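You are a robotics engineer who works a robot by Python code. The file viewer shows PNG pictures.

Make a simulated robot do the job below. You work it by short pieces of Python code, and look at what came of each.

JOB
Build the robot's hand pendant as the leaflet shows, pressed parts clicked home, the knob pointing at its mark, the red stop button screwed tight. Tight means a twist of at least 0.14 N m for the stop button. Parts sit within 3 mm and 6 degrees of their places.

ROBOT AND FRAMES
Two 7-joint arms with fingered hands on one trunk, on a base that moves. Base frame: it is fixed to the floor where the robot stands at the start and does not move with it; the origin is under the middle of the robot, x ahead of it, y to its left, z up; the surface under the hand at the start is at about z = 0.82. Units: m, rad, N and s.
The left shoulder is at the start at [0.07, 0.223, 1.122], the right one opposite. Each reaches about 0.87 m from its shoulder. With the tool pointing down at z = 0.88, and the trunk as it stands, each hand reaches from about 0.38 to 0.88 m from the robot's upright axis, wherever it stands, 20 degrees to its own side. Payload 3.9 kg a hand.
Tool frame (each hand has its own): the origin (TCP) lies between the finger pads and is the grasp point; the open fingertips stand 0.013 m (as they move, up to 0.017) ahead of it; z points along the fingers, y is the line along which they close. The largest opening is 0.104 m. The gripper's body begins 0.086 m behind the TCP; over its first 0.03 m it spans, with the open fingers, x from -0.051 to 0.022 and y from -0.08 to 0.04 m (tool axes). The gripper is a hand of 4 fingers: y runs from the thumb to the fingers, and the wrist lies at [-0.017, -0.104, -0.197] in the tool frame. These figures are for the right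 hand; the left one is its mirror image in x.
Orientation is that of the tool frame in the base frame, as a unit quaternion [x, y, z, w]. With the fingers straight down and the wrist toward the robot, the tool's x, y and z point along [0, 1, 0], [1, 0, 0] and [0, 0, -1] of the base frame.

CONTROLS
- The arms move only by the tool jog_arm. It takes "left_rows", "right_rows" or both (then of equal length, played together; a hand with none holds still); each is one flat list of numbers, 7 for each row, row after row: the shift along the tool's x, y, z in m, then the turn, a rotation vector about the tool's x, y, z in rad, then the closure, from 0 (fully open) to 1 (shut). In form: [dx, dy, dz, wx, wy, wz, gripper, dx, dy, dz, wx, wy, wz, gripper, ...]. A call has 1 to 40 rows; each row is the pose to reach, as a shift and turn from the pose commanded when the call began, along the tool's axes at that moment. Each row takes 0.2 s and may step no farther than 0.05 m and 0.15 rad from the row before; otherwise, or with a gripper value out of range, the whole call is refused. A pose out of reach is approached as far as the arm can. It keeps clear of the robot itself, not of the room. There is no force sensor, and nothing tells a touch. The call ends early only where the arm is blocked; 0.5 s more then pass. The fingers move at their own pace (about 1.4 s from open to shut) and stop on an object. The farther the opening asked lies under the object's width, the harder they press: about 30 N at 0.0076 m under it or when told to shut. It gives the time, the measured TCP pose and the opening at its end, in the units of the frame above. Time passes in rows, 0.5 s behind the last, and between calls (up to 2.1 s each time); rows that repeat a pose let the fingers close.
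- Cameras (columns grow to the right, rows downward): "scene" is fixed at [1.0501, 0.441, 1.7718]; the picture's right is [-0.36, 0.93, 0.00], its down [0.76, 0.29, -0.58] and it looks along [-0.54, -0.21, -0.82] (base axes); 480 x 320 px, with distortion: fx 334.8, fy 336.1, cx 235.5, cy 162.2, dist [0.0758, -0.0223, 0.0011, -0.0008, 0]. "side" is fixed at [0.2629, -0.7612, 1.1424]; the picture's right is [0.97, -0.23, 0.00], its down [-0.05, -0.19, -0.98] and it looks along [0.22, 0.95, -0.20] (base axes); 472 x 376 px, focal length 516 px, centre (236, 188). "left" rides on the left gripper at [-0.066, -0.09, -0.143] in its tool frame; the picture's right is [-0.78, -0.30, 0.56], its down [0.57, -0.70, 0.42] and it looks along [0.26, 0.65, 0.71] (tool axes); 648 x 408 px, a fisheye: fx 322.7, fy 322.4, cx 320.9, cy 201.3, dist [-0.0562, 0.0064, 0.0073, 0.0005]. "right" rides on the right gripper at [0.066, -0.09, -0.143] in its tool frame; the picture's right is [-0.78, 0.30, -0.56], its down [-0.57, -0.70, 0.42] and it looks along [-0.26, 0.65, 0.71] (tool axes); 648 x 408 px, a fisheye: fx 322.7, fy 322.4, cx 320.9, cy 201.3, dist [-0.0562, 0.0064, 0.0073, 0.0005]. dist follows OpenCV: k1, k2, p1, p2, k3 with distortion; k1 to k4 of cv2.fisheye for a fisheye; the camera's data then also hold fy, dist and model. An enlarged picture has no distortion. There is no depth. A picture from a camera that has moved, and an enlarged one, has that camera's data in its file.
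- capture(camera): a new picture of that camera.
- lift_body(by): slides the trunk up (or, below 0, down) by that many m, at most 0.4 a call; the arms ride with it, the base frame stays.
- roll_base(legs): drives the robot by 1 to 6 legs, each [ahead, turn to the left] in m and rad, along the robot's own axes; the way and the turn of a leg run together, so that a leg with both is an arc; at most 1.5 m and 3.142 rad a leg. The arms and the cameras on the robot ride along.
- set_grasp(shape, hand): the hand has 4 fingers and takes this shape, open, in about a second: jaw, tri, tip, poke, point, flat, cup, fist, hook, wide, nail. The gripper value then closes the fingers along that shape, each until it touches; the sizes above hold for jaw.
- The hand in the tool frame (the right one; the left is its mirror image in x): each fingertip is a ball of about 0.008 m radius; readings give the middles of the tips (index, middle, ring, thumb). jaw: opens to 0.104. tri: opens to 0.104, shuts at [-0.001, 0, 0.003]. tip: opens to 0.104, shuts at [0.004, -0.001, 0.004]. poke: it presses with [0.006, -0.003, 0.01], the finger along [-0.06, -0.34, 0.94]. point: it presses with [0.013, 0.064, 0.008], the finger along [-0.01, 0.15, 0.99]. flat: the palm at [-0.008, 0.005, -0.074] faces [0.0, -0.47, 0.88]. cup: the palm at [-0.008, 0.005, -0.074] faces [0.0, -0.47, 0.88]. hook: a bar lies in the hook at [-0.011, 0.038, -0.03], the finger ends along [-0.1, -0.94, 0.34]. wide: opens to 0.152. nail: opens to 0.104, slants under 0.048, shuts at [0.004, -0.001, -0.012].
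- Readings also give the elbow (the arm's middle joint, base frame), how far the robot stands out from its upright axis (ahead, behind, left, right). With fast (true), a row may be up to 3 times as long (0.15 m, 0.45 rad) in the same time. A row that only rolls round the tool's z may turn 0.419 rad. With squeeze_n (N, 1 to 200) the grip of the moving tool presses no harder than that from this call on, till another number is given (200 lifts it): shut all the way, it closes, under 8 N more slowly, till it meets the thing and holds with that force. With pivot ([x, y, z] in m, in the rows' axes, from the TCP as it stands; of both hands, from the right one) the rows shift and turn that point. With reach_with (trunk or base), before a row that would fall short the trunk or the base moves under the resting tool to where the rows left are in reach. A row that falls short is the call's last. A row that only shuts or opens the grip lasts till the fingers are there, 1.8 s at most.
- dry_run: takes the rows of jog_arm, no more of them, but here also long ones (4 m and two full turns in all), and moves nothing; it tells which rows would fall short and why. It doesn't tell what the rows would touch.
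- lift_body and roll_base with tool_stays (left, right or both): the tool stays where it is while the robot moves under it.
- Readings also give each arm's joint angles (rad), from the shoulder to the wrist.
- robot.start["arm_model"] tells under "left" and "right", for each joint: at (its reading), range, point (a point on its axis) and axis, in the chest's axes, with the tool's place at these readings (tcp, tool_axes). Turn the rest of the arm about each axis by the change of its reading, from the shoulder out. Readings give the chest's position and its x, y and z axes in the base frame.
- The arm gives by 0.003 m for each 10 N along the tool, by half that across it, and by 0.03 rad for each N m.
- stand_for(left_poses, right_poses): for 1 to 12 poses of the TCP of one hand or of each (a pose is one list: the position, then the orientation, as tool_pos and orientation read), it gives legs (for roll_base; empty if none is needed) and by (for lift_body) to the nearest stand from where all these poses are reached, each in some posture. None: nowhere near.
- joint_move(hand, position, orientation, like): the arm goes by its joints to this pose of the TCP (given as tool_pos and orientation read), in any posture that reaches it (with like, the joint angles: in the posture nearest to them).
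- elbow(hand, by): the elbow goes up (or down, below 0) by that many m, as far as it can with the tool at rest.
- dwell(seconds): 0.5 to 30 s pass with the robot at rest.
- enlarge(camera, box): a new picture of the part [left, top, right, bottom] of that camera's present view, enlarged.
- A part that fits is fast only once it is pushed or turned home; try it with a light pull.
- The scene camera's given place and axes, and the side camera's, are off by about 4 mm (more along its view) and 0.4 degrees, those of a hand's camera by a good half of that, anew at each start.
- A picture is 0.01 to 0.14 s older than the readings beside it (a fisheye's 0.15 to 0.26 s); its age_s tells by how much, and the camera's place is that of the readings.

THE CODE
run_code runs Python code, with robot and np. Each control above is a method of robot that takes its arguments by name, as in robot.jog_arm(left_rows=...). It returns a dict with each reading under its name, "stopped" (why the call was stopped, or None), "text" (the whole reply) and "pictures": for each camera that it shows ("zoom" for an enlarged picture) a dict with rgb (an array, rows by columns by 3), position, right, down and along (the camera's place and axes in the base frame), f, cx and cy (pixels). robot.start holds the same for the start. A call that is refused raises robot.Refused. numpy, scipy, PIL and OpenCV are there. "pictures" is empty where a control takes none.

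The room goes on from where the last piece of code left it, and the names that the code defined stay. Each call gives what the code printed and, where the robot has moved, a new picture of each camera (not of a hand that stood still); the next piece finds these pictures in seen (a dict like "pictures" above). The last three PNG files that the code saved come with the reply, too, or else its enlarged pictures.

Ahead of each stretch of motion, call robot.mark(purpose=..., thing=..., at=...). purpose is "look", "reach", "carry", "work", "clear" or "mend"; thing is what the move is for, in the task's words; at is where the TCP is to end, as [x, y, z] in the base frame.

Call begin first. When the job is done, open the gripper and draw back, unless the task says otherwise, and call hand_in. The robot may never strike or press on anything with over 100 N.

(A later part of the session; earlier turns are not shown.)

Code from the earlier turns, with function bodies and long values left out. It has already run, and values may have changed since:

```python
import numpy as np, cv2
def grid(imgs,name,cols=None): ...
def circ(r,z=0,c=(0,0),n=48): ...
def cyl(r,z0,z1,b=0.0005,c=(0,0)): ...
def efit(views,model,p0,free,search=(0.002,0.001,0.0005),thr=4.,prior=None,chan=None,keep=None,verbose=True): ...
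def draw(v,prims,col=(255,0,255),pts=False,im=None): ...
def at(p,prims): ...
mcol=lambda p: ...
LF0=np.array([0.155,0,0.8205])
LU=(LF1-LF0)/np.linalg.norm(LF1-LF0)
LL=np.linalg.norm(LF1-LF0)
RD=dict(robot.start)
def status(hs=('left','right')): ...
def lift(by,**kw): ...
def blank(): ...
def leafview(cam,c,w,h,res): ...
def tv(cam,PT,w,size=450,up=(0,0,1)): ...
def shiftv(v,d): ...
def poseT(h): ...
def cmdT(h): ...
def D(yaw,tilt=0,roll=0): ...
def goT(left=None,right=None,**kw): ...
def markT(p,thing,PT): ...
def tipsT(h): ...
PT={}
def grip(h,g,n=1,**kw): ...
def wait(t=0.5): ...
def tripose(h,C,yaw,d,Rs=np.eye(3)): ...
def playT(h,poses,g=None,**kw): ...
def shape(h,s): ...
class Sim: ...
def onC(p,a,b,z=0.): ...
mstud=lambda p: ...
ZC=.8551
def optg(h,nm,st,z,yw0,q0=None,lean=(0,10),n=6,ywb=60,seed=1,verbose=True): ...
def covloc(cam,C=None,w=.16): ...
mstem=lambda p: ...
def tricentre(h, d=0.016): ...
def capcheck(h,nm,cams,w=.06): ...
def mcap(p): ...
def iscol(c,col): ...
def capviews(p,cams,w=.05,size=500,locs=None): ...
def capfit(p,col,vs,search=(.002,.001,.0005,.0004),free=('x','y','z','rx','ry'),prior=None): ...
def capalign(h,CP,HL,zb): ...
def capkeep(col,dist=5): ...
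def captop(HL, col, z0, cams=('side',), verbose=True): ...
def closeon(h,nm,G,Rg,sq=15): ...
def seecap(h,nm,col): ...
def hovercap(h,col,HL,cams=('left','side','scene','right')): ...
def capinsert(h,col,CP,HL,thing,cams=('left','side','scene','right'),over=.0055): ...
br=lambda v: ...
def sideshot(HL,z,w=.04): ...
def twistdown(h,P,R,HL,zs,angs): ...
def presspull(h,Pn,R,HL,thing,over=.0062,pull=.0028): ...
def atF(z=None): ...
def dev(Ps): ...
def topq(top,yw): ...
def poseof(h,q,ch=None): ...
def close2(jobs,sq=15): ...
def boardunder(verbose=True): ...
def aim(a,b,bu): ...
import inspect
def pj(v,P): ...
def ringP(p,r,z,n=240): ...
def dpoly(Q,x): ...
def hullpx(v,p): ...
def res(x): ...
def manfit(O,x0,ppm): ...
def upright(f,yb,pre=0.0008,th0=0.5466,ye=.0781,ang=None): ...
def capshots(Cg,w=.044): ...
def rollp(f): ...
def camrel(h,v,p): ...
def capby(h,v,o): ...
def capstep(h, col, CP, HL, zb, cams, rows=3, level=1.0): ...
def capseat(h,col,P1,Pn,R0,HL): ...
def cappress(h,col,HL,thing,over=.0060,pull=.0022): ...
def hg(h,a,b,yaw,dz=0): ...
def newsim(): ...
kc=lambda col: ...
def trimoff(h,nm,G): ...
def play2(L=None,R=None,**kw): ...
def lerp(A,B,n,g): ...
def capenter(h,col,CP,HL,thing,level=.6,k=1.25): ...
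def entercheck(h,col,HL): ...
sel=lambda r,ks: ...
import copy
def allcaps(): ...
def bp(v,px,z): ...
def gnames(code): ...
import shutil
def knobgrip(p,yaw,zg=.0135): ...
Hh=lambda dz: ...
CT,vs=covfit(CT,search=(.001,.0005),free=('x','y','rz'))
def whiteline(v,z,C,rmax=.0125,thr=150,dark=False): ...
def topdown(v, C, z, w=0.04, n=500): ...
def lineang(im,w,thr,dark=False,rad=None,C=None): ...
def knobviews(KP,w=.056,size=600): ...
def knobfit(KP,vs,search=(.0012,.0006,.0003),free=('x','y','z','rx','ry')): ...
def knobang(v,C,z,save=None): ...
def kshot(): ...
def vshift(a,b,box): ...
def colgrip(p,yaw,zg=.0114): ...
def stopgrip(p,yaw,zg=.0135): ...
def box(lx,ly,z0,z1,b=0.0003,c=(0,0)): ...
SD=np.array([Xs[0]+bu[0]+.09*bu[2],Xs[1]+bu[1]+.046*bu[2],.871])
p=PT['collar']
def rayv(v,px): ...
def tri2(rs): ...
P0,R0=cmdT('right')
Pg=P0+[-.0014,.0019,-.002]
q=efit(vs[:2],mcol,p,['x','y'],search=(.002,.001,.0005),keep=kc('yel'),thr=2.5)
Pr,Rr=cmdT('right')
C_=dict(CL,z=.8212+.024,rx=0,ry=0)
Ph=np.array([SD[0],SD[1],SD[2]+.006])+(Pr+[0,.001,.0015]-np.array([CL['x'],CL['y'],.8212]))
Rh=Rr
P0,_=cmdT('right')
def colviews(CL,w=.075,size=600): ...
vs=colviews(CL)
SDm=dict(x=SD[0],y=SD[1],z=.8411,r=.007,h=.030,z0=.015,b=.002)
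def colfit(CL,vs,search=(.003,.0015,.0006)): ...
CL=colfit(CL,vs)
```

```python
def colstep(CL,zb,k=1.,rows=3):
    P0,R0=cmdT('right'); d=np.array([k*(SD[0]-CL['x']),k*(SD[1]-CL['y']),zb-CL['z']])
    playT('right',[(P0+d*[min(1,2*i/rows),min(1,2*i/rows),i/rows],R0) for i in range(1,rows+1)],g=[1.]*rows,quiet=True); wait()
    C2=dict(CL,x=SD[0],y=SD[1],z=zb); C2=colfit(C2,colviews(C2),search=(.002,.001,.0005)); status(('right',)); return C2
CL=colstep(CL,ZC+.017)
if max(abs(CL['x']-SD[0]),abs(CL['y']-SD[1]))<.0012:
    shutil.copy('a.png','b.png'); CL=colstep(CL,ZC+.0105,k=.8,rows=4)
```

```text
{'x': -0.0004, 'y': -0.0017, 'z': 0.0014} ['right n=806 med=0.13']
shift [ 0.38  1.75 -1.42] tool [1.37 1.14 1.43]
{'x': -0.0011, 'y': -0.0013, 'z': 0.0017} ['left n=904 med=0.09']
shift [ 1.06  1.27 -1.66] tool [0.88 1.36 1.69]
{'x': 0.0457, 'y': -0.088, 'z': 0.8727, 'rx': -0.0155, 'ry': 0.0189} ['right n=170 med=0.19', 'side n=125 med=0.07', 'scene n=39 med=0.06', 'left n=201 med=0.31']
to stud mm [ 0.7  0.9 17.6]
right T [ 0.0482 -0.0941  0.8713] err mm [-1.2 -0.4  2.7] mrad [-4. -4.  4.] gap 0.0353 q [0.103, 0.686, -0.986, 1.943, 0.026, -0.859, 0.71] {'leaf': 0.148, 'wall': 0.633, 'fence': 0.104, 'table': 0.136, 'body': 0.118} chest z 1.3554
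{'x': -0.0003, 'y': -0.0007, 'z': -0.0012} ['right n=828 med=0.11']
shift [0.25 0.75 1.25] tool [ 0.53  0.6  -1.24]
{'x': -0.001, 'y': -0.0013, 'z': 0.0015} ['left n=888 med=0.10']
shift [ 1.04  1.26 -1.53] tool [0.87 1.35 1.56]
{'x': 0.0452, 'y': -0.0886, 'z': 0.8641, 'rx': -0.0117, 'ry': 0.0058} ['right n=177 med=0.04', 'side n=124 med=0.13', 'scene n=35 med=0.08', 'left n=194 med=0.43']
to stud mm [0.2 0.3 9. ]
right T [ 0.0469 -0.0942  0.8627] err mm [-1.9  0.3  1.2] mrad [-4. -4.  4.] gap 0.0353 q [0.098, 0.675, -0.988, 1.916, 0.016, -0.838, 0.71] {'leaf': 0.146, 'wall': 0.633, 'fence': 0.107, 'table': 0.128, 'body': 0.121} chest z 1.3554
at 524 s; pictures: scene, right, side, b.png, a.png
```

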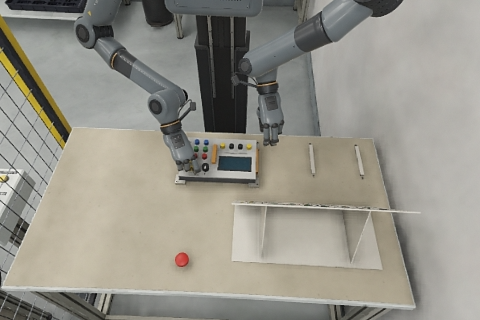

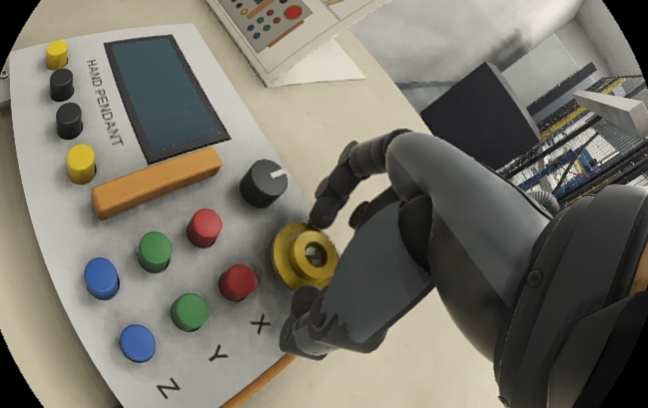

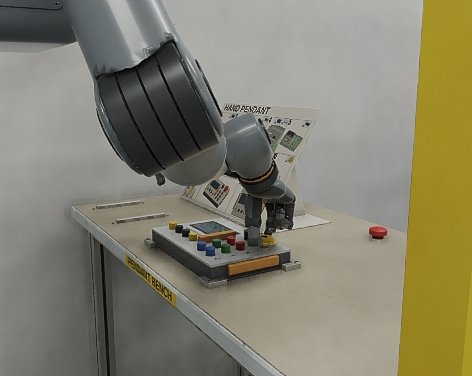

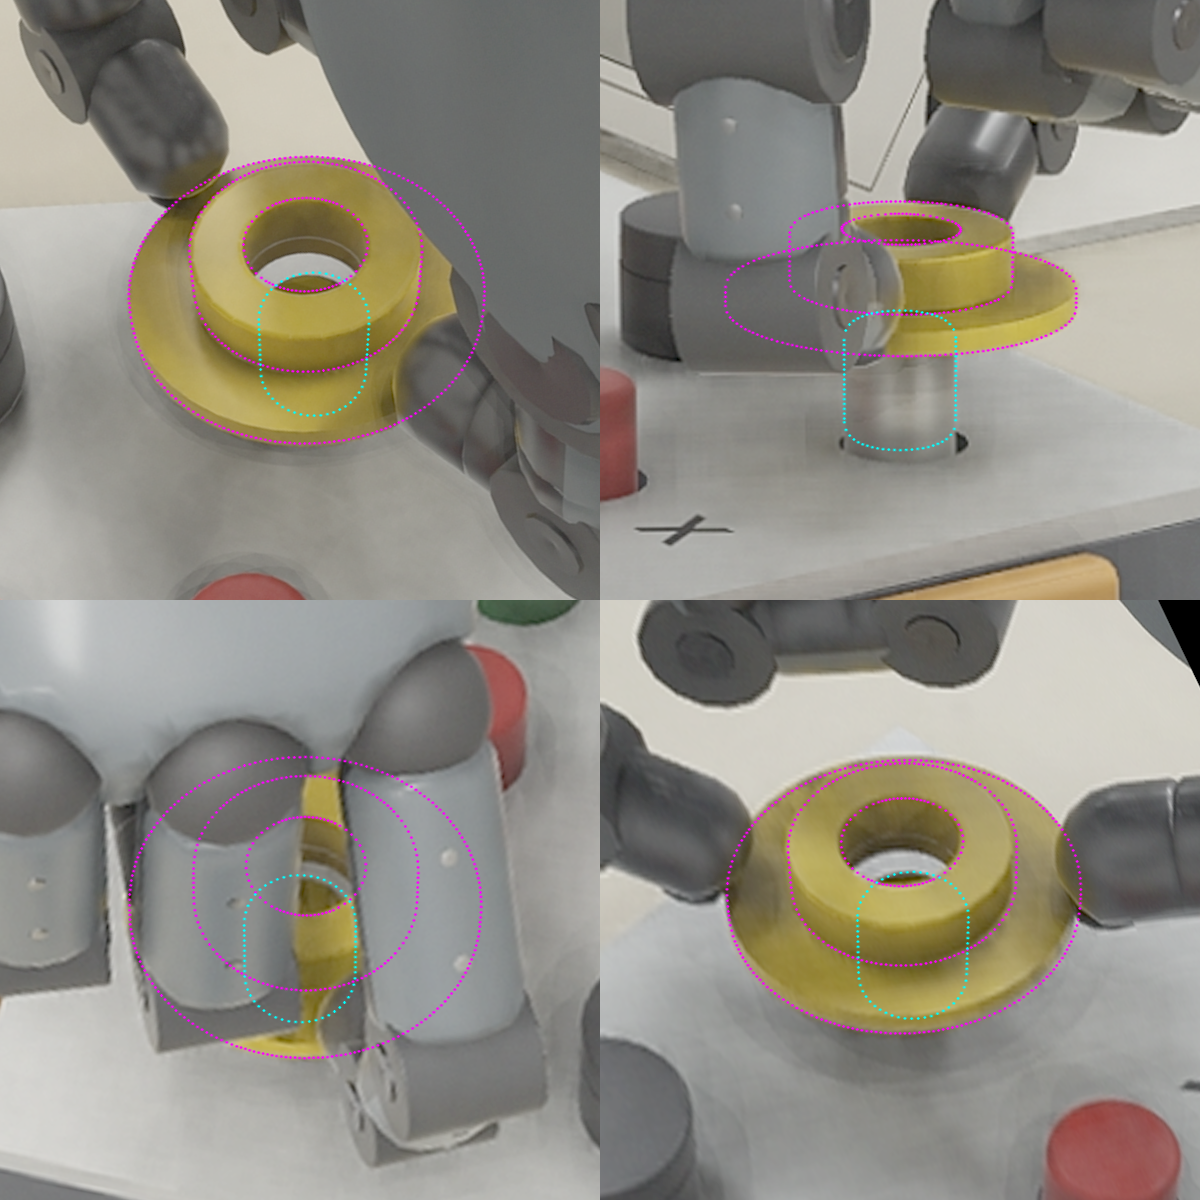

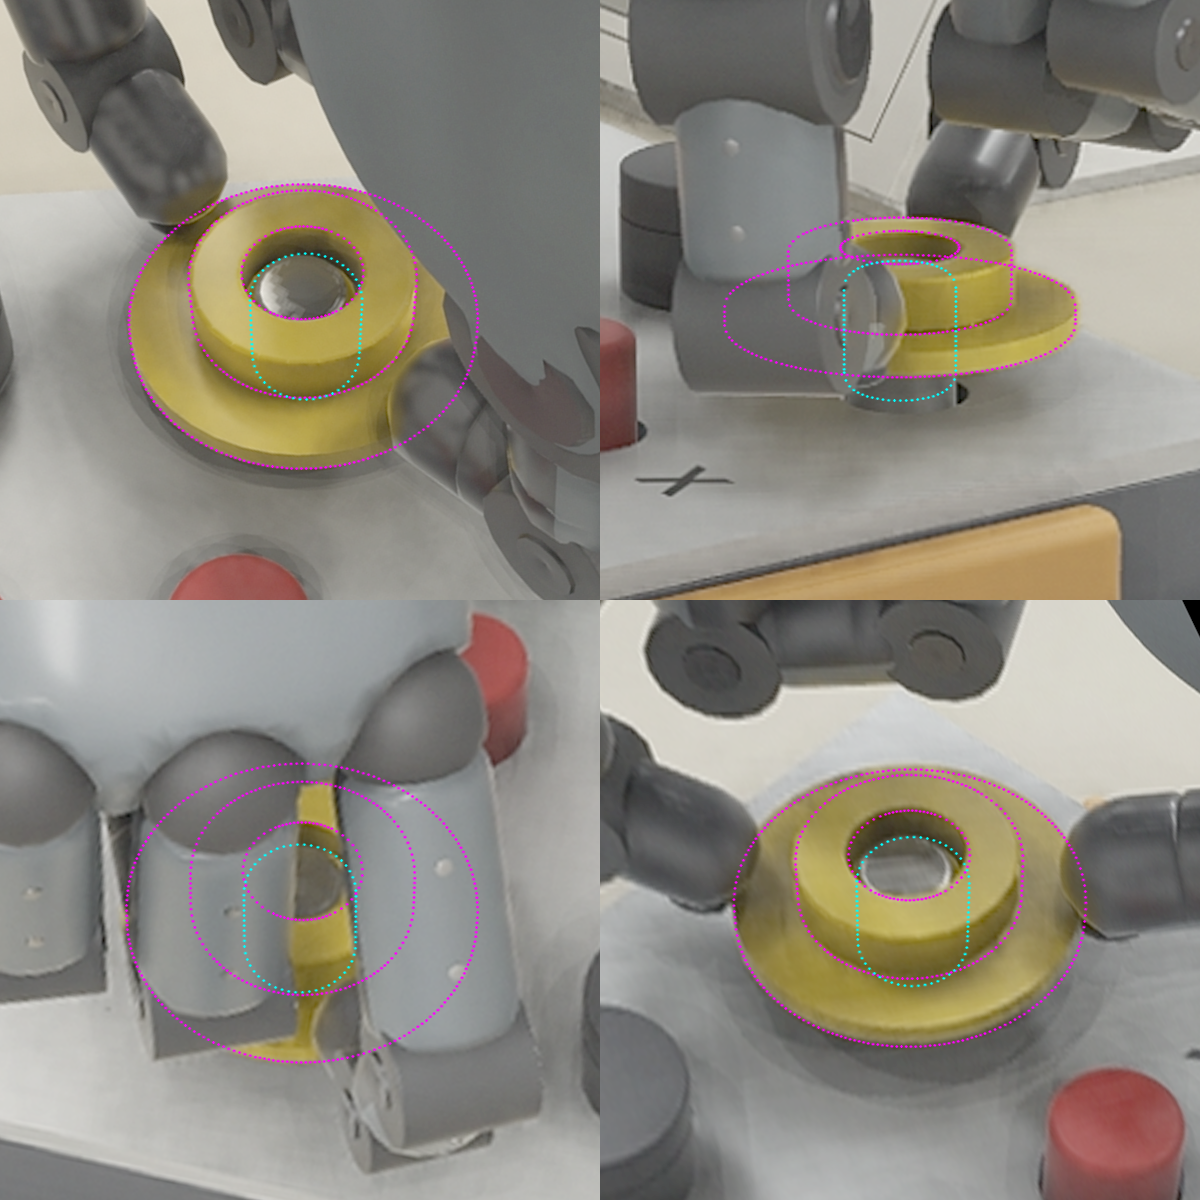

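```python
P0,R0=cmdT('right'); markT('carry','yellow collar',P0+[0,0,-.0095])
playT('right',[(P0+[.0001,-.0002,-z],R0) for z in(.003,.0058,.008,.0096)],g=[1.]*4,quiet=True); wait(); status(('right',))
C2=dict(CL,z=ZC+.0003); CL=colfit(C2,colviews(C2),search=(.002,.001,.0005)); print(np.round((tipsT('right')[[0,3],2]-ZC)*1e3,1))
v=tv('scene',(.2,.18,.95),.3,900)
```

```text
right T [ 0.047  -0.0939  0.8549] err mm [-1.9  0.8  3. ] mrad [-4. -4.  4.] gap 0.0353 q [0.094, 0.665, -0.991, 1.887, 0.005, -0.817, 0.712] {'leaf': 0.144, 'wall': 0.634, 'fence': 0.11, 'table': 0.119, 'body': 0.124} chest z 1.3554
{'x': -0.0009, 'y': -0.0007, 'z': 0.0004} ['right n=830 med=0.09']
shift [ 0.89  0.68 -0.37] tool [0.18 1.1  0.39]
{'x': -0.001, 'y': -0.0013, 'z': 0.0015} ['left n=894 med=0.09']
shift [ 1.01  1.29 -1.5 ] tool [0.92 1.32 1.53]
{'x': 0.0458, 'y': -0.0887, 'z': 0.8557, 'rx': -0.0113, 'ry': 0.0042} ['right n=179 med=0.05', 'side n=96 med=0.04', 'scene n=34 med=0.36', 'left n=135 med=0.32']
to stud mm [0.8 0.2 0.6]
[11.3 12.4]
at 526 s; pictures: scene, right, side, a.png
```

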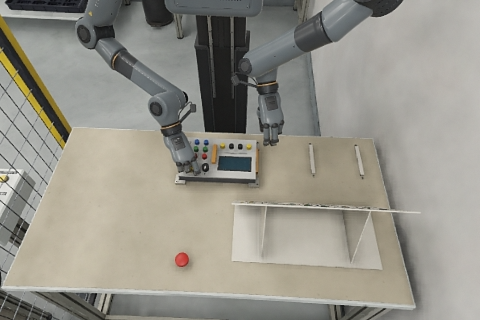

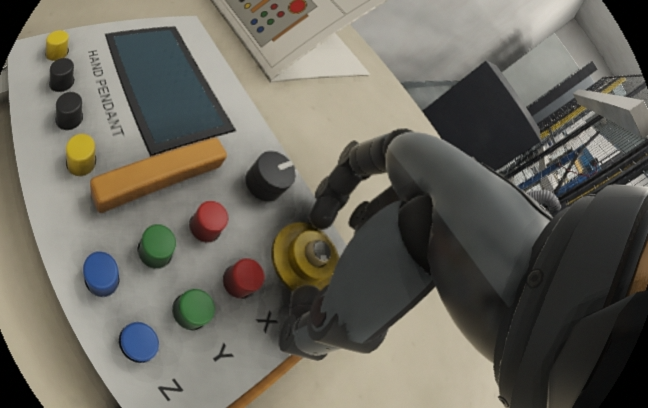

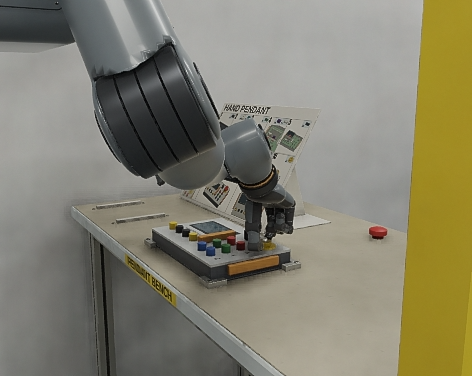

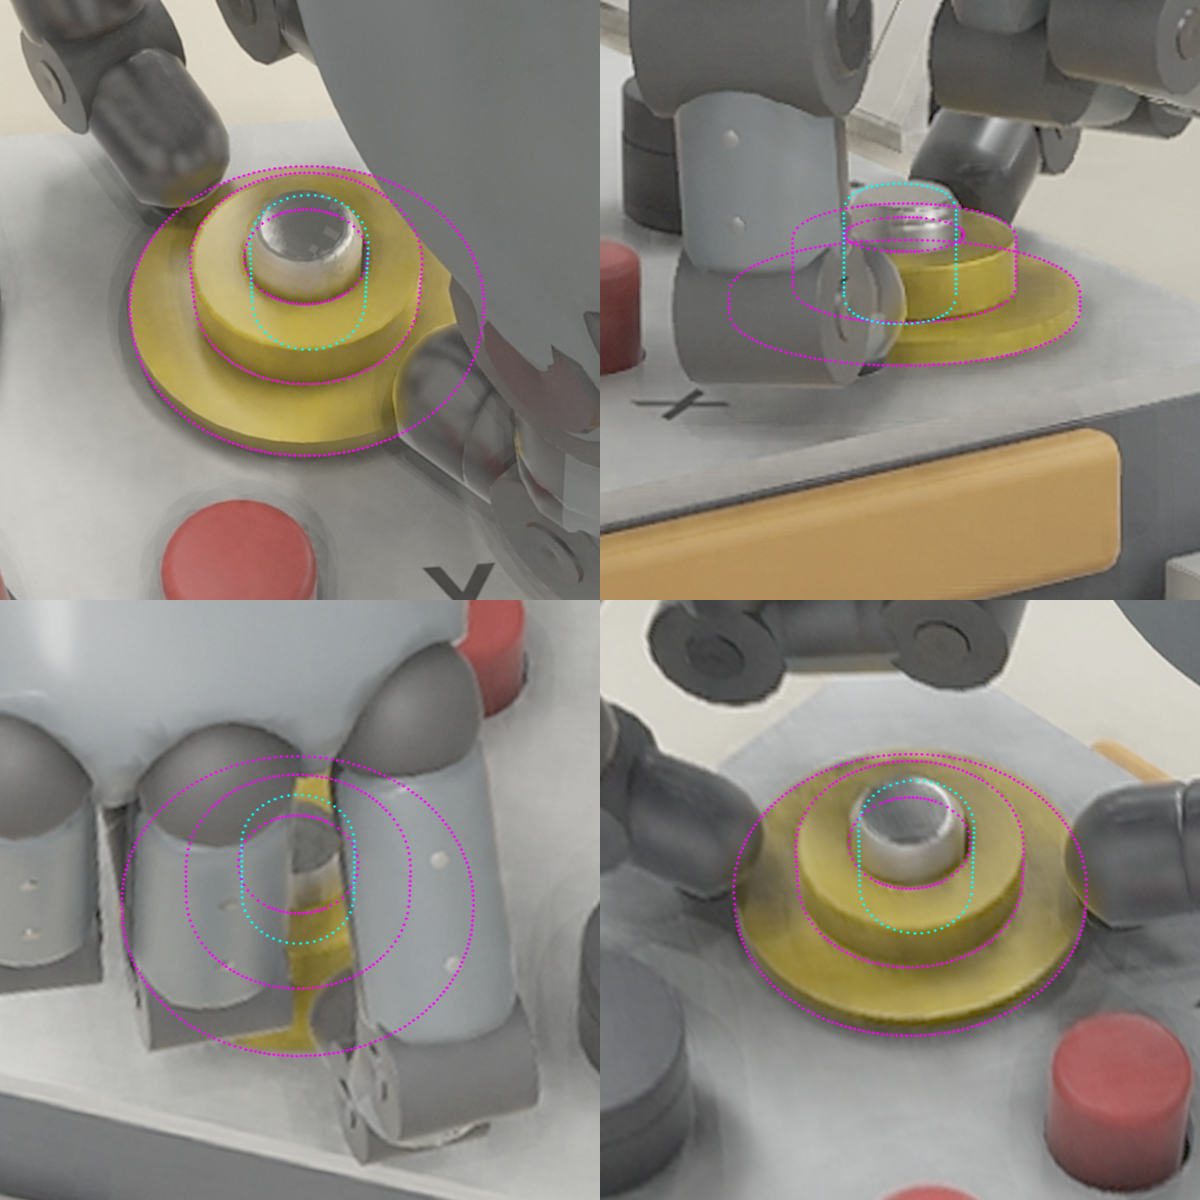

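```python
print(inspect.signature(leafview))
print(LF0,LU,LL)
def leafpt(b,s): return np.array(LF0)*[1,0,1]+[0,b,0]+np.array(LU)*s
ims=[br(tv('left',leafpt(b,s),w,750)) for b,s,w in((.115,.14,.11),(.435,.05,.12))]
grid(ims,'b.png',2)
CK=np.array([SD[0]+.008,SD[1]-.004,ZC+.005]); k0=kshot()
P0,R0=cmdT('right')
playT('right',[(P0+[0,0,-z],R0) for z in(.0012,.0022)],g=[1.]*2); k1=kshot()
cm=dict(CL,z=ZC,rx=0,ry=0)
grid([draw(k,mcol(cm),im=br(k)) for k in(k0,k1)],'a.png',2); print(vshift(k0,k1,(250,200,460,380)))
```

```text
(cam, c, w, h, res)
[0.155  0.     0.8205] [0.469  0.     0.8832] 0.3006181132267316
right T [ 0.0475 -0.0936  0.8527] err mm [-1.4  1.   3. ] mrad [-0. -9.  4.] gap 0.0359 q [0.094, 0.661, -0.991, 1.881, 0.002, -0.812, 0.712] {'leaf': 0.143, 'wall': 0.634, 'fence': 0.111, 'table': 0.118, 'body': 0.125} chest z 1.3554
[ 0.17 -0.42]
at 527 s; pictures: scene, side, b.png, a.png
```

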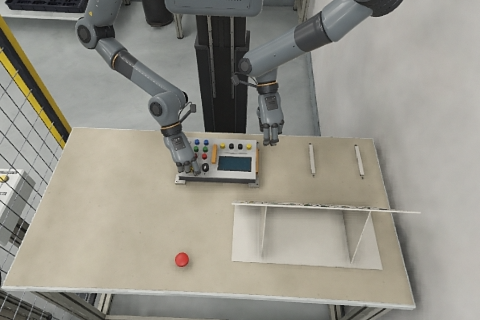

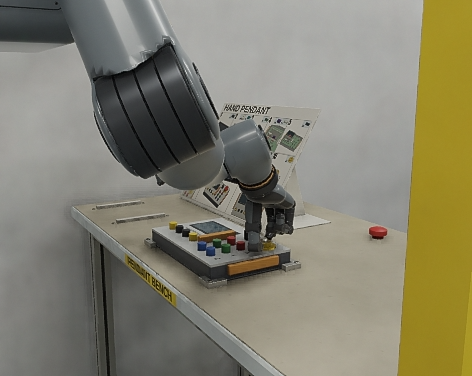

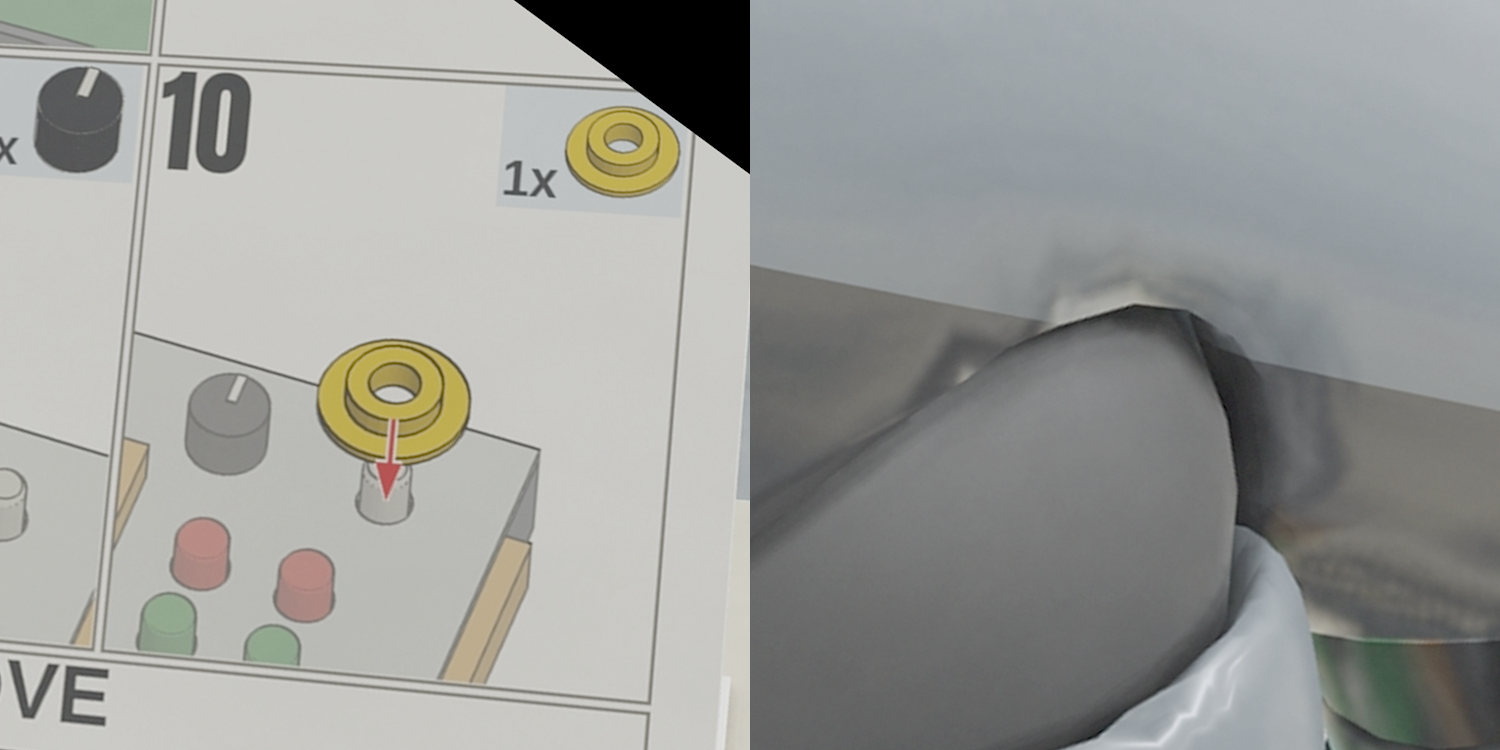

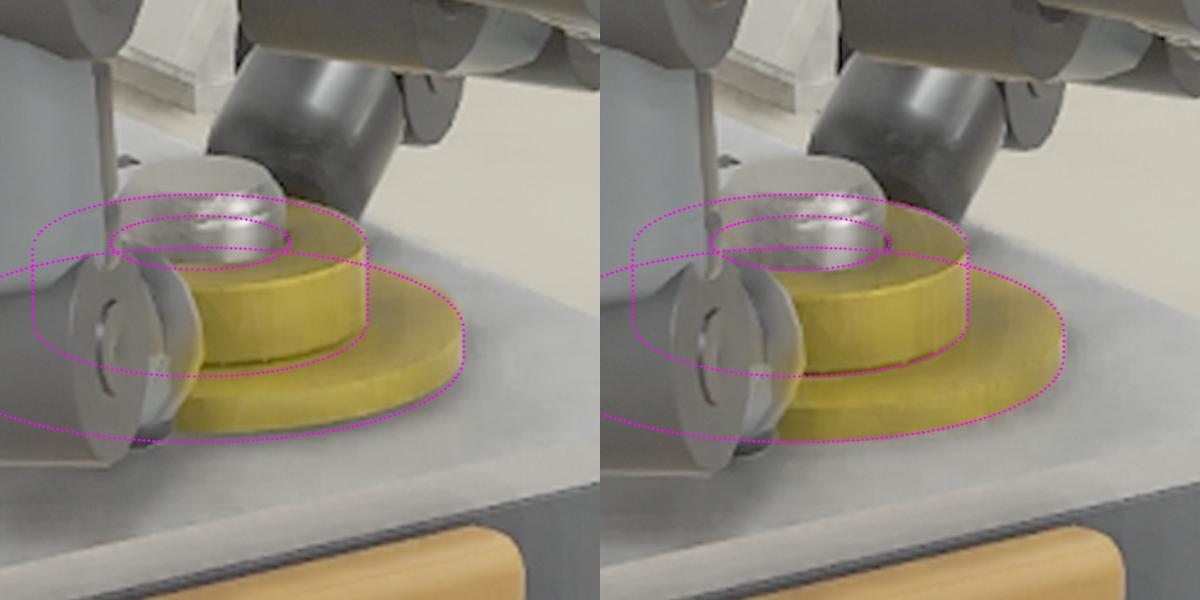

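```python
Pr,Rr=cmdT('right'); ZH=ZC+.0102+.0135+.002
def onstud(yaw,z=ZH): return tripose('right',np.array([SD[0],SD[1],z]),yaw,.0385)
for mode,amt in(('lift',-.05),('lift',-.08),('roll',.04),('roll',.06)):
    s=Sim(); s.jog('right',[(Pr+[0,0,.04],Rr),(np.array([.22,-.08,.93-(amt if mode=='lift' else 0)]),D(22,-1))],False)
    if mode=='lift': s.lift(amt,False)
    else: s.roll(amt,0,False)
    G,Rg=stopgrip(PT['stop'],20); print('==',mode,amt)
    r=s.jog('right',[(G+[-.02,0,.055],Rg),(G+[0,0,.025],Rg),(G,Rg)],True)
    r=s.jog('right',[(G+[0,0,.07],Rg),(onstud(110)[0]+[0,0,.04],onstud(110)[1]),onstud(110)],True)
    s1=copy.deepcopy(s)
    for yaw in(125,140,155):
        r=s1.jog('right',[onstud(yaw)],False); print('  ',yaw,np.round(s1.q['right'],2).tolist(),sel(r,('r.fence','r.table','r.body','r.lim','r.leaf','arms','err')))
    for yaw in(70,30,0,-20,-40,-60):
        r=s.jog('right',[onstud(yaw)],False); print('  ',yaw,np.round(s.q['right'],2).tolist(),sel(r,('r.fence','r.table','r.body','r.lim','arms','err')))
blank()
```

```text
== lift -0.05
jog right q=[0.9, 0.18, -0.93, 0.69, 0.63, -0.62, 0.39] elb=[-0.07 -0.24  1.14] {'l.lim': 0.19}
jog right q=[0.58, 0.84, -0.95, 1.89, 1.52, -1.14, -1.06] elb=[-0.15 -0.43  1.15] {'l.lim': 0.19, 'r.fence': 0.065}
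   125 [0.67, 0.77, -0.98, 1.79, 1.62, -1.29, -1.3] {'r.fence': 0.08, 'r.table': 0.169, 'r.body': 0.186, 'r.lim': 0.66, 'r.leaf': 0.146, 'arms': 0.153, 'err': 9}
   140 [0.75, 0.71, -1.03, 1.69, 1.66, -1.44, -1.51] {'r.fence': 0.099, 'r.table': 0.169, 'r.body': 0.178, 'r.lim': 0.57, 'r.leaf': 0.154, 'arms': 0.151, 'err': 9}
   155 [0.82, 0.64, -1.08, 1.61, 1.68, -1.57, -1.71] {'r.fence': 0.12, 'r.table': 0.169, 'r.body': 0.17, 'r.lim': 0.43, 'r.leaf': 0.165, 'arms': 0.145, 'err': 9}
   70 [0.32, 0.9, -0.92, 2.11, 0.91, -0.86, -0.22] {'r.fence': 0.051, 'r.table': 0.17, 'r.body': 0.16, 'r.lim': 0.4, 'arms': 0.156, 'err': 9}
   30 [0.02, 0.63, -0.84, 2.14, 0.11, -1.06, 0.52] {'r.fence': 0.054, 'r.table': 0.152, 'r.body': 0.086, 'r.lim': 0.36, 'arms': 0.096, 'err': 9}
   0 [-0.08, 0.37, -0.85, 2.05, -0.33, -1.3, 0.92] {'r.fence': 0.132, 'r.table': 0.137, 'r.body': 0.055, 'r.lim': 0.38, 'arms': 0.043, 'err': 9}
   -20 [-0.09, 0.2, -0.85, 1.94, -0.54, -1.47, 1.17] {'r.fence': 0.206, 'r.table': 0.13, 'r.body': 0.051, 'r.lim': 0.49, 'arms': 0.019, 'err': 9}
   -40 [-0.07, 0.04, -0.82, 1.81, -0.69, -1.64, 1.41] {'r.fence': 0.25, 'r.table': 0.125, 'r.body': 0.033, 'r.lim': 0.36, 'arms': -0.01, 'err': 9}
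   -60 [-0.04, -0.12, -0.76, 1.66, -0.78, -1.81, 1.64] {'r.fence': 0.285, 'r.table': 0.123, 'r.body': -0.002, 'r.lim': 0.2, 'arms': -0.017, 'err': 9}
== lift -0.08
jog right q=[0.88, 0.25, -0.9, 0.86, 0.6, -0.72, 0.43] elb=[-0.07 -0.26  1.11] {'l.lim': 0.19}
jog right q=[0.57, 0.85, -0.88, 1.95, 1.52, -1.2, -1.02] elb=[-0.15 -0.43  1.12] {'l.lim': 0.19, 'r.fence': 0.062}
   125 [0.66, 0.79, -0.92, 1.85, 1.62, -1.35, -1.25] {'r.fence': 0.075, 'r.table': 0.169, 'r.body': 0.189, 'r.lim': 0.6, 'r.leaf': 0.146, 'arms': 0.141, 'err': 9}
   140 [0.74, 0.73, -0.96, 1.76, 1.68, -1.5, -1.46] {'r.fence': 0.094, 'r.table': 0.169, 'r.body': 0.181, 'r.lim': 0.51, 'r.leaf': 0.154, 'arms': 0.14, 'err': 9}
   155 [0.81, 0.66, -1.01, 1.68, 1.69, -1.63, -1.66] {'r.fence': 0.114, 'r.table': 0.169, 'r.body': 0.174, 'r.lim': 0.38, 'r.leaf': 0.165, 'arms': 0.133, 'err': 9}
   70 [0.32, 0.91, -0.86, 2.18, 0.94, -0.93, -0.2] {'r.fence': 0.047, 'r.table': 0.17, 'r.body': 0.16, 'r.lim': 0.33, 'arms': 0.143, 'err': 9}
   30 [0.06, 0.67, -0.83, 2.22, 0.15, -1.13, 0.54] {'r.fence': 0.05, 'r.table': 0.134, 'r.body': 0.085, 'r.lim': 0.29, 'arms': 0.096, 'err': 9}
   0 [-0.02, 0.42, -0.87, 2.13, -0.28, -1.39, 0.95] {'r.fence': 0.119, 'r.table': 0.121, 'r.body': 0.05, 'r.lim': 0.3, 'arms': 0.043, 'err': 9}
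   -20 [-0.02, 0.25, -0.88, 2.03, -0.48, -1.58, 1.19] {'r.fence': 0.187, 'r.table': 0.113, 'r.body': 0.044, 'r.lim': 0.4, 'arms': 0.021, 'err': 9}
   -40 [-0.0, 0.09, -0.86, 1.89, -0.62, -1.76, 1.41] {'r.fence': 0.231, 'r.table': 0.104, 'r.body': 0.039, 'r.lim': 0.25, 'arms': -0.01, 'err': 9}
   -60 [0.03, -0.07, -0.8, 1.74, -0.71, -1.92, 1.63] {'r.fence': 0.274, 'r.table': 0.098, 'r.body': 0.009, 'r.lim': 0.09, 'arms': -0.015, 'err': 9}
== roll 0.04
jog right q=[0.76, 0.2, -0.97, 0.78, 0.48, -0.57, 0.51] elb=[-0.05 -0.25  1.16] {'l.lim': 0.19}
jog right q=[0.59, 0.89, -1.15, 1.91, 1.49, -0.95, -1.07] elb=[-0.12 -0.44  1.2 ] {'l.lim': 0.19, 'r.fence': 0.053}
   125 [0.67, 0.82, -1.17, 1.82, 1.6, -1.11, -1.32] {'r.fence': 0.07, 'r.table': 0.169, 'r.body': 0.192, 'r.lim': 0.63, 'r.leaf': 0.146, 'arms': 0.162, 'err': 9}
   140 [0.74, 0.75, -1.2, 1.73, 1.66, -1.26, -1.53] {'r.fence': 0.089, 'r.table': 0.169, 'r.body': 0.182, 'r.lim': 0.72, 'r.leaf': 0.154, 'arms': 0.157, 'err': 9}
   155 [0.81, 0.67, -1.24, 1.66, 1.67, -1.4, -1.72] {'r.fence': 0.11, 'r.table': 0.169, 'r.body': 0.173, 'r.lim': 0.6, 'r.leaf': 0.165, 'arms': 0.153, 'err': 9}
   70 [0.27, 0.92, -1.06, 2.09, 0.76, -0.71, -0.16] {'r.fence': 0.043, 'r.table': 0.17, 'r.body': 0.136, 'r.lim': 0.43, 'arms': 0.16, 'err': 9}
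   30 [-0.13, 0.6, -0.87, 2.08, -0.04, -0.92, 0.51] {'r.fence': 0.05, 'r.table': 0.157, 'r.body': 0.076, 'r.lim': 0.41, 'arms': 0.112, 'err': 9}
   0 [-0.28, 0.3, -0.83, 1.97, -0.5, -1.11, 0.9] {'r.fence': 0.147, 'r.table': 0.146, 'r.body': 0.06, 'r.lim': 0.45, 'arms': 0.056, 'err': 9}
   -20 [-0.31, 0.12, -0.82, 1.87, -0.73, -1.26, 1.16] {'r.fence': 0.237, 'r.table': 0.141, 'r.body': 0.047, 'r.lim': 0.52, 'arms': 0.034, 'err': 9}
   -40 [-0.31, -0.05, -0.79, 1.74, -0.88, -1.43, 1.41] {'r.fence': 0.277, 'r.table': 0.139, 'r.body': 0.01, 'r.lim': 0.35, 'arms': 0.015, 'err': 9}
   -60 [-0.27, -0.21, -0.72, 1.6, -0.98, -1.59, 1.66] {'r.fence': 0.276, 'r.table': 0.138, 'r.body': -0.025, 'r.lim': 0.19, 'arms': -0.009, 'err': 9}
== roll 0.06
jog right q=[0.69, 0.26, -0.96, 0.93, 0.4, -0.62, 0.58] elb=[-0.05 -0.27  1.15] {'l.lim': 0.19}
jog right q=[0.58, 0.93, -1.19, 1.98, 1.46, -0.91, -1.03] elb=[-0.1  -0.45  1.21] {'l.lim': 0.19, 'r.fence': 0.044}
   125 [0.66, 0.86, -1.21, 1.89, 1.58, -1.06, -1.28] {'r.fence': 0.061, 'r.table': 0.169, 'r.body': 0.192, 'r.lim': 0.56, 'r.leaf': 0.146, 'arms': 0.154, 'err': 9}
   140 [0.74, 0.79, -1.24, 1.81, 1.65, -1.22, -1.5] {'r.fence': 0.079, 'r.table': 0.169, 'r.body': 0.188, 'r.lim': 0.65, 'r.leaf': 0.154, 'arms': 0.149, 'err': 9}
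   155 [0.8, 0.71, -1.28, 1.74, 1.67, -1.36, -1.68] {'r.fence': 0.1, 'r.table': 0.169, 'r.body': 0.178, 'r.lim': 0.65, 'r.leaf': 0.165, 'arms': 0.146, 'err': 9}
   70 [0.23, 0.95, -1.08, 2.13, 0.69, -0.7, -0.11] {'r.fence': 0.037, 'r.table': 0.17, 'r.body': 0.121, 'r.lim': 0.38, 'arms': 0.155, 'err': 9}
   30 [-0.19, 0.61, -0.89, 2.11, -0.09, -0.92, 0.52] {'r.fence': 0.044, 'r.table': 0.156, 'r.body': 0.065, 'r.lim': 0.37, 'arms': 0.116, 'err': 9}
   0 [-0.34, 0.3, -0.85, 2.0, -0.55, -1.1, 0.9] {'r.fence': 0.144, 'r.table': 0.146, 'r.body': 0.055, 'r.lim': 0.41, 'arms': 0.06, 'err': 9}
   -20 [-0.38, 0.12, -0.84, 1.9, -0.78, -1.24, 1.16] {'r.fence': 0.238, 'r.table': 0.141, 'r.body': 0.046, 'r.lim': 0.52, 'arms': 0.031, 'err': 9}
   -40 [-0.39, -0.05, -0.81, 1.78, -0.94, -1.41, 1.41] {'r.fence': 0.273, 'r.table': 0.139, 'r.body': 0.007, 'r.lim': 0.35, 'arms': 0.02, 'err': 9}
   -60 [-0.36, -0.21, -0.75, 1.64, -1.03, -1.57, 1.66] {'r.fence': 0.273, 'r.table': 0.138, 'r.body': -0.028, 'r.lim': 0.19, 'arms': -0.009, 'err': 9}
at 527 s; pictures: a.png
```

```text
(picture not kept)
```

```python
markT('clear','yellow collar',Pr+[0,0,.05])
play2(None,[(Pr+[0,0,.0005],Rr,.55),(Pr+[0,0,.0008],Rr,.55),(Pr+[0,0,.004],Rr,.55),(Pr+[0,0,.018],Rr,.55),(Pr+[.008,0,.045],Rr,.55)],quiet=True,squeeze_n=10)
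GS=stopgrip(PT['stop'],20,zg=.0140); G,Rg=GS
markT('reach','red stop button',G)
goT(right=[(np.array([.15,-.085,.955]),D(25,-1),.55,.035),(np.array([.26,-.08,.965]),D(20,-1),.55,.035)],quiet=True)
shape('right','tri'); lift(-.05); status()
CL2=dict(CL,z=ZC,rx=0,ry=0); vs=[tv(c,(CL['x'],CL['y'],ZC+.006),.07,600) for c in('side','scene')]
CL2=efit(vs,mcol,CL2,['x','y','z','rx','ry'],search=(.0015,.0007,.0003),keep=kc('yel'),thr=2.5); print('collar over cover %.2f'%((CL2['z']-ZC)*1e3))
grid([draw(v,mcol(CL2),im=br(v)) for v in vs],'a.png',2)
```

```text
left T [-0.0236  0.1503  0.9009] err mm [-3.6  0.3  0.9] mrad [-2. -6. -1.] gap 0.0406 q [1.56, 0.948, -2.164, 2.33, -2.663, 1.316, -0.712] {'leaf': 0.157, 'wall': 0.169, 'fence': 0.602, 'table': 0.188, 'body': 0.072} chest z 1.3055
right T [ 0.2586 -0.0784  0.9181] err mm [-1.4  1.6  3.1] mrad [-3. -3.  3.] gap 0.1023 q [0.654, 0.478, -0.867, 1.492, 0.435, -1.0, 0.616] {'leaf': 0.107, 'wall': 0.612, 'fence': 0.164, 'table': 0.183, 'body': 0.138} chest z 1.3055
{'x': 0.0454, 'y': -0.0891, 'z': 0.8552, 'rx': -0.0062, 'ry': 0.0109} ['side n=182 med=0.06', 'scene n=271 med=0.06']
collar over cover 0.05
at 533 s; pictures: scene, right, left, side, a.png
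```

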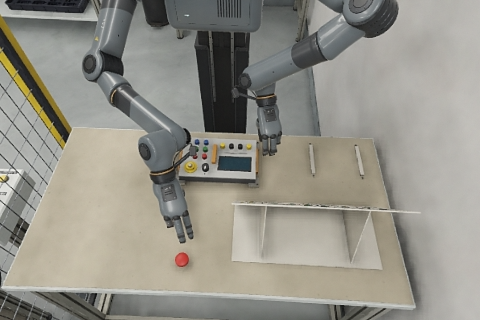

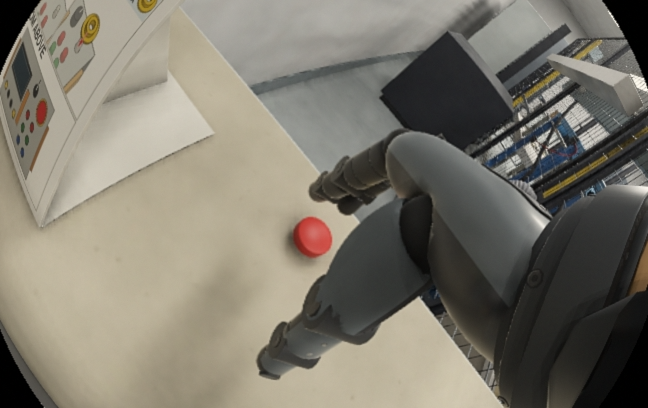

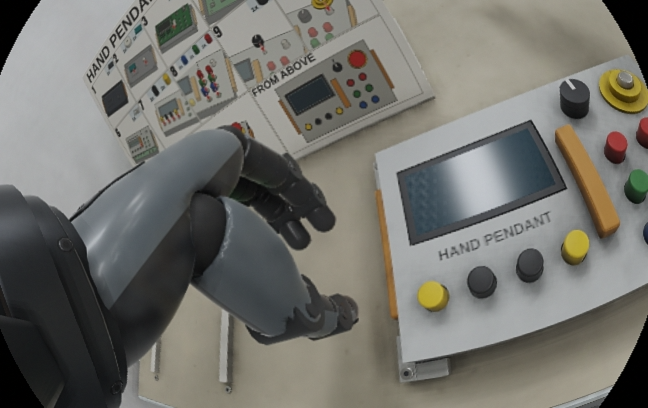

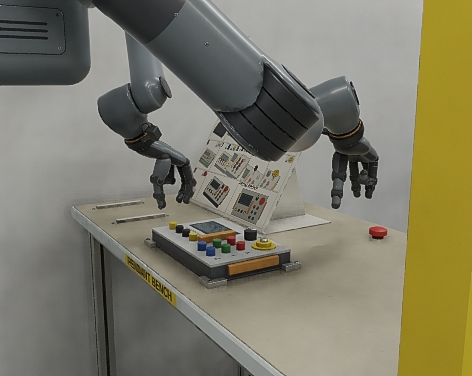

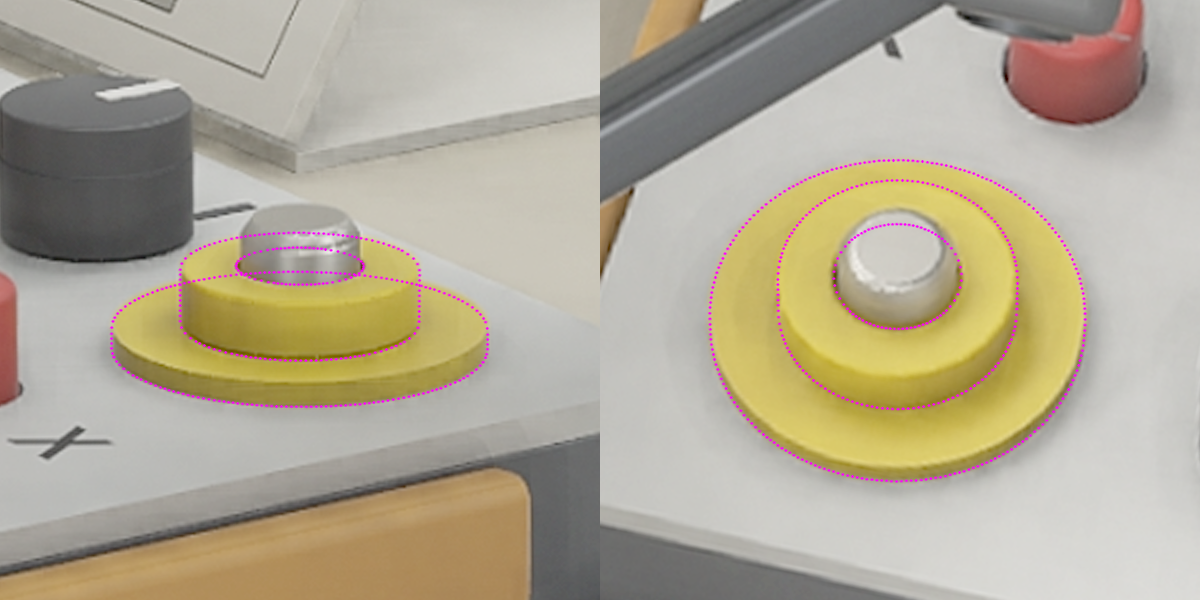

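```python
def mstop2(p):
    head=dict(k='hull',V=np.vstack([circ(p['r']-.0006,p['z0']),circ(p['r'],p['z0']+.0006),circ(p['r'],p['z1']-.0008),circ(p['r']-.0007,p['z1']),circ(.008,p['z1']+.75*(p['zt']-p['z1'])),circ(.003,p['zt'])]),r=0)
    return at(p,[head,cyl(p['rs'],0,p['z0']+.002,.0003)])
p=dict(PT['stop'],rs=.0118,zt=.023,z0=.0085,z1=.018,rx=0,ry=0)
vs=[tv(c,(p['x'],p['y'],.832),.056,600) for c in('side','scene','right')]
p=efit(vs[:2],mstop2,p,['x','y','r','z0','z1','zt','rs'],search=(.0015,.0008,.0004),keep=kc('red'),thr=2.5); PT['stop']=p
grid([draw(v,mstop2(p),im=br(v)) for v in vs],'a.png',3); print({k:round(float(v),4) for k,v in p.items()})
```

```text
{'x': 0.3448, 'y': -0.0772, 'r': 0.0189, 'z0': 0.0086, 'z1': 0.0192, 'zt': 0.0253, 'rs': 0.0124} ['side n=196 med=0.05', 'scene n=269 med=0.04']
{'x': 0.3448, 'y': -0.0772, 'z': 0.8212, 'r': 0.0189, 'z0': 0.0086, 'z1': 0.0192, 'rz': 0.0, 'rs': 0.0124, 'zt': 0.0253, 'rx': 0.0, 'ry': 0.0}
at 533 s; pictures: a.png
```

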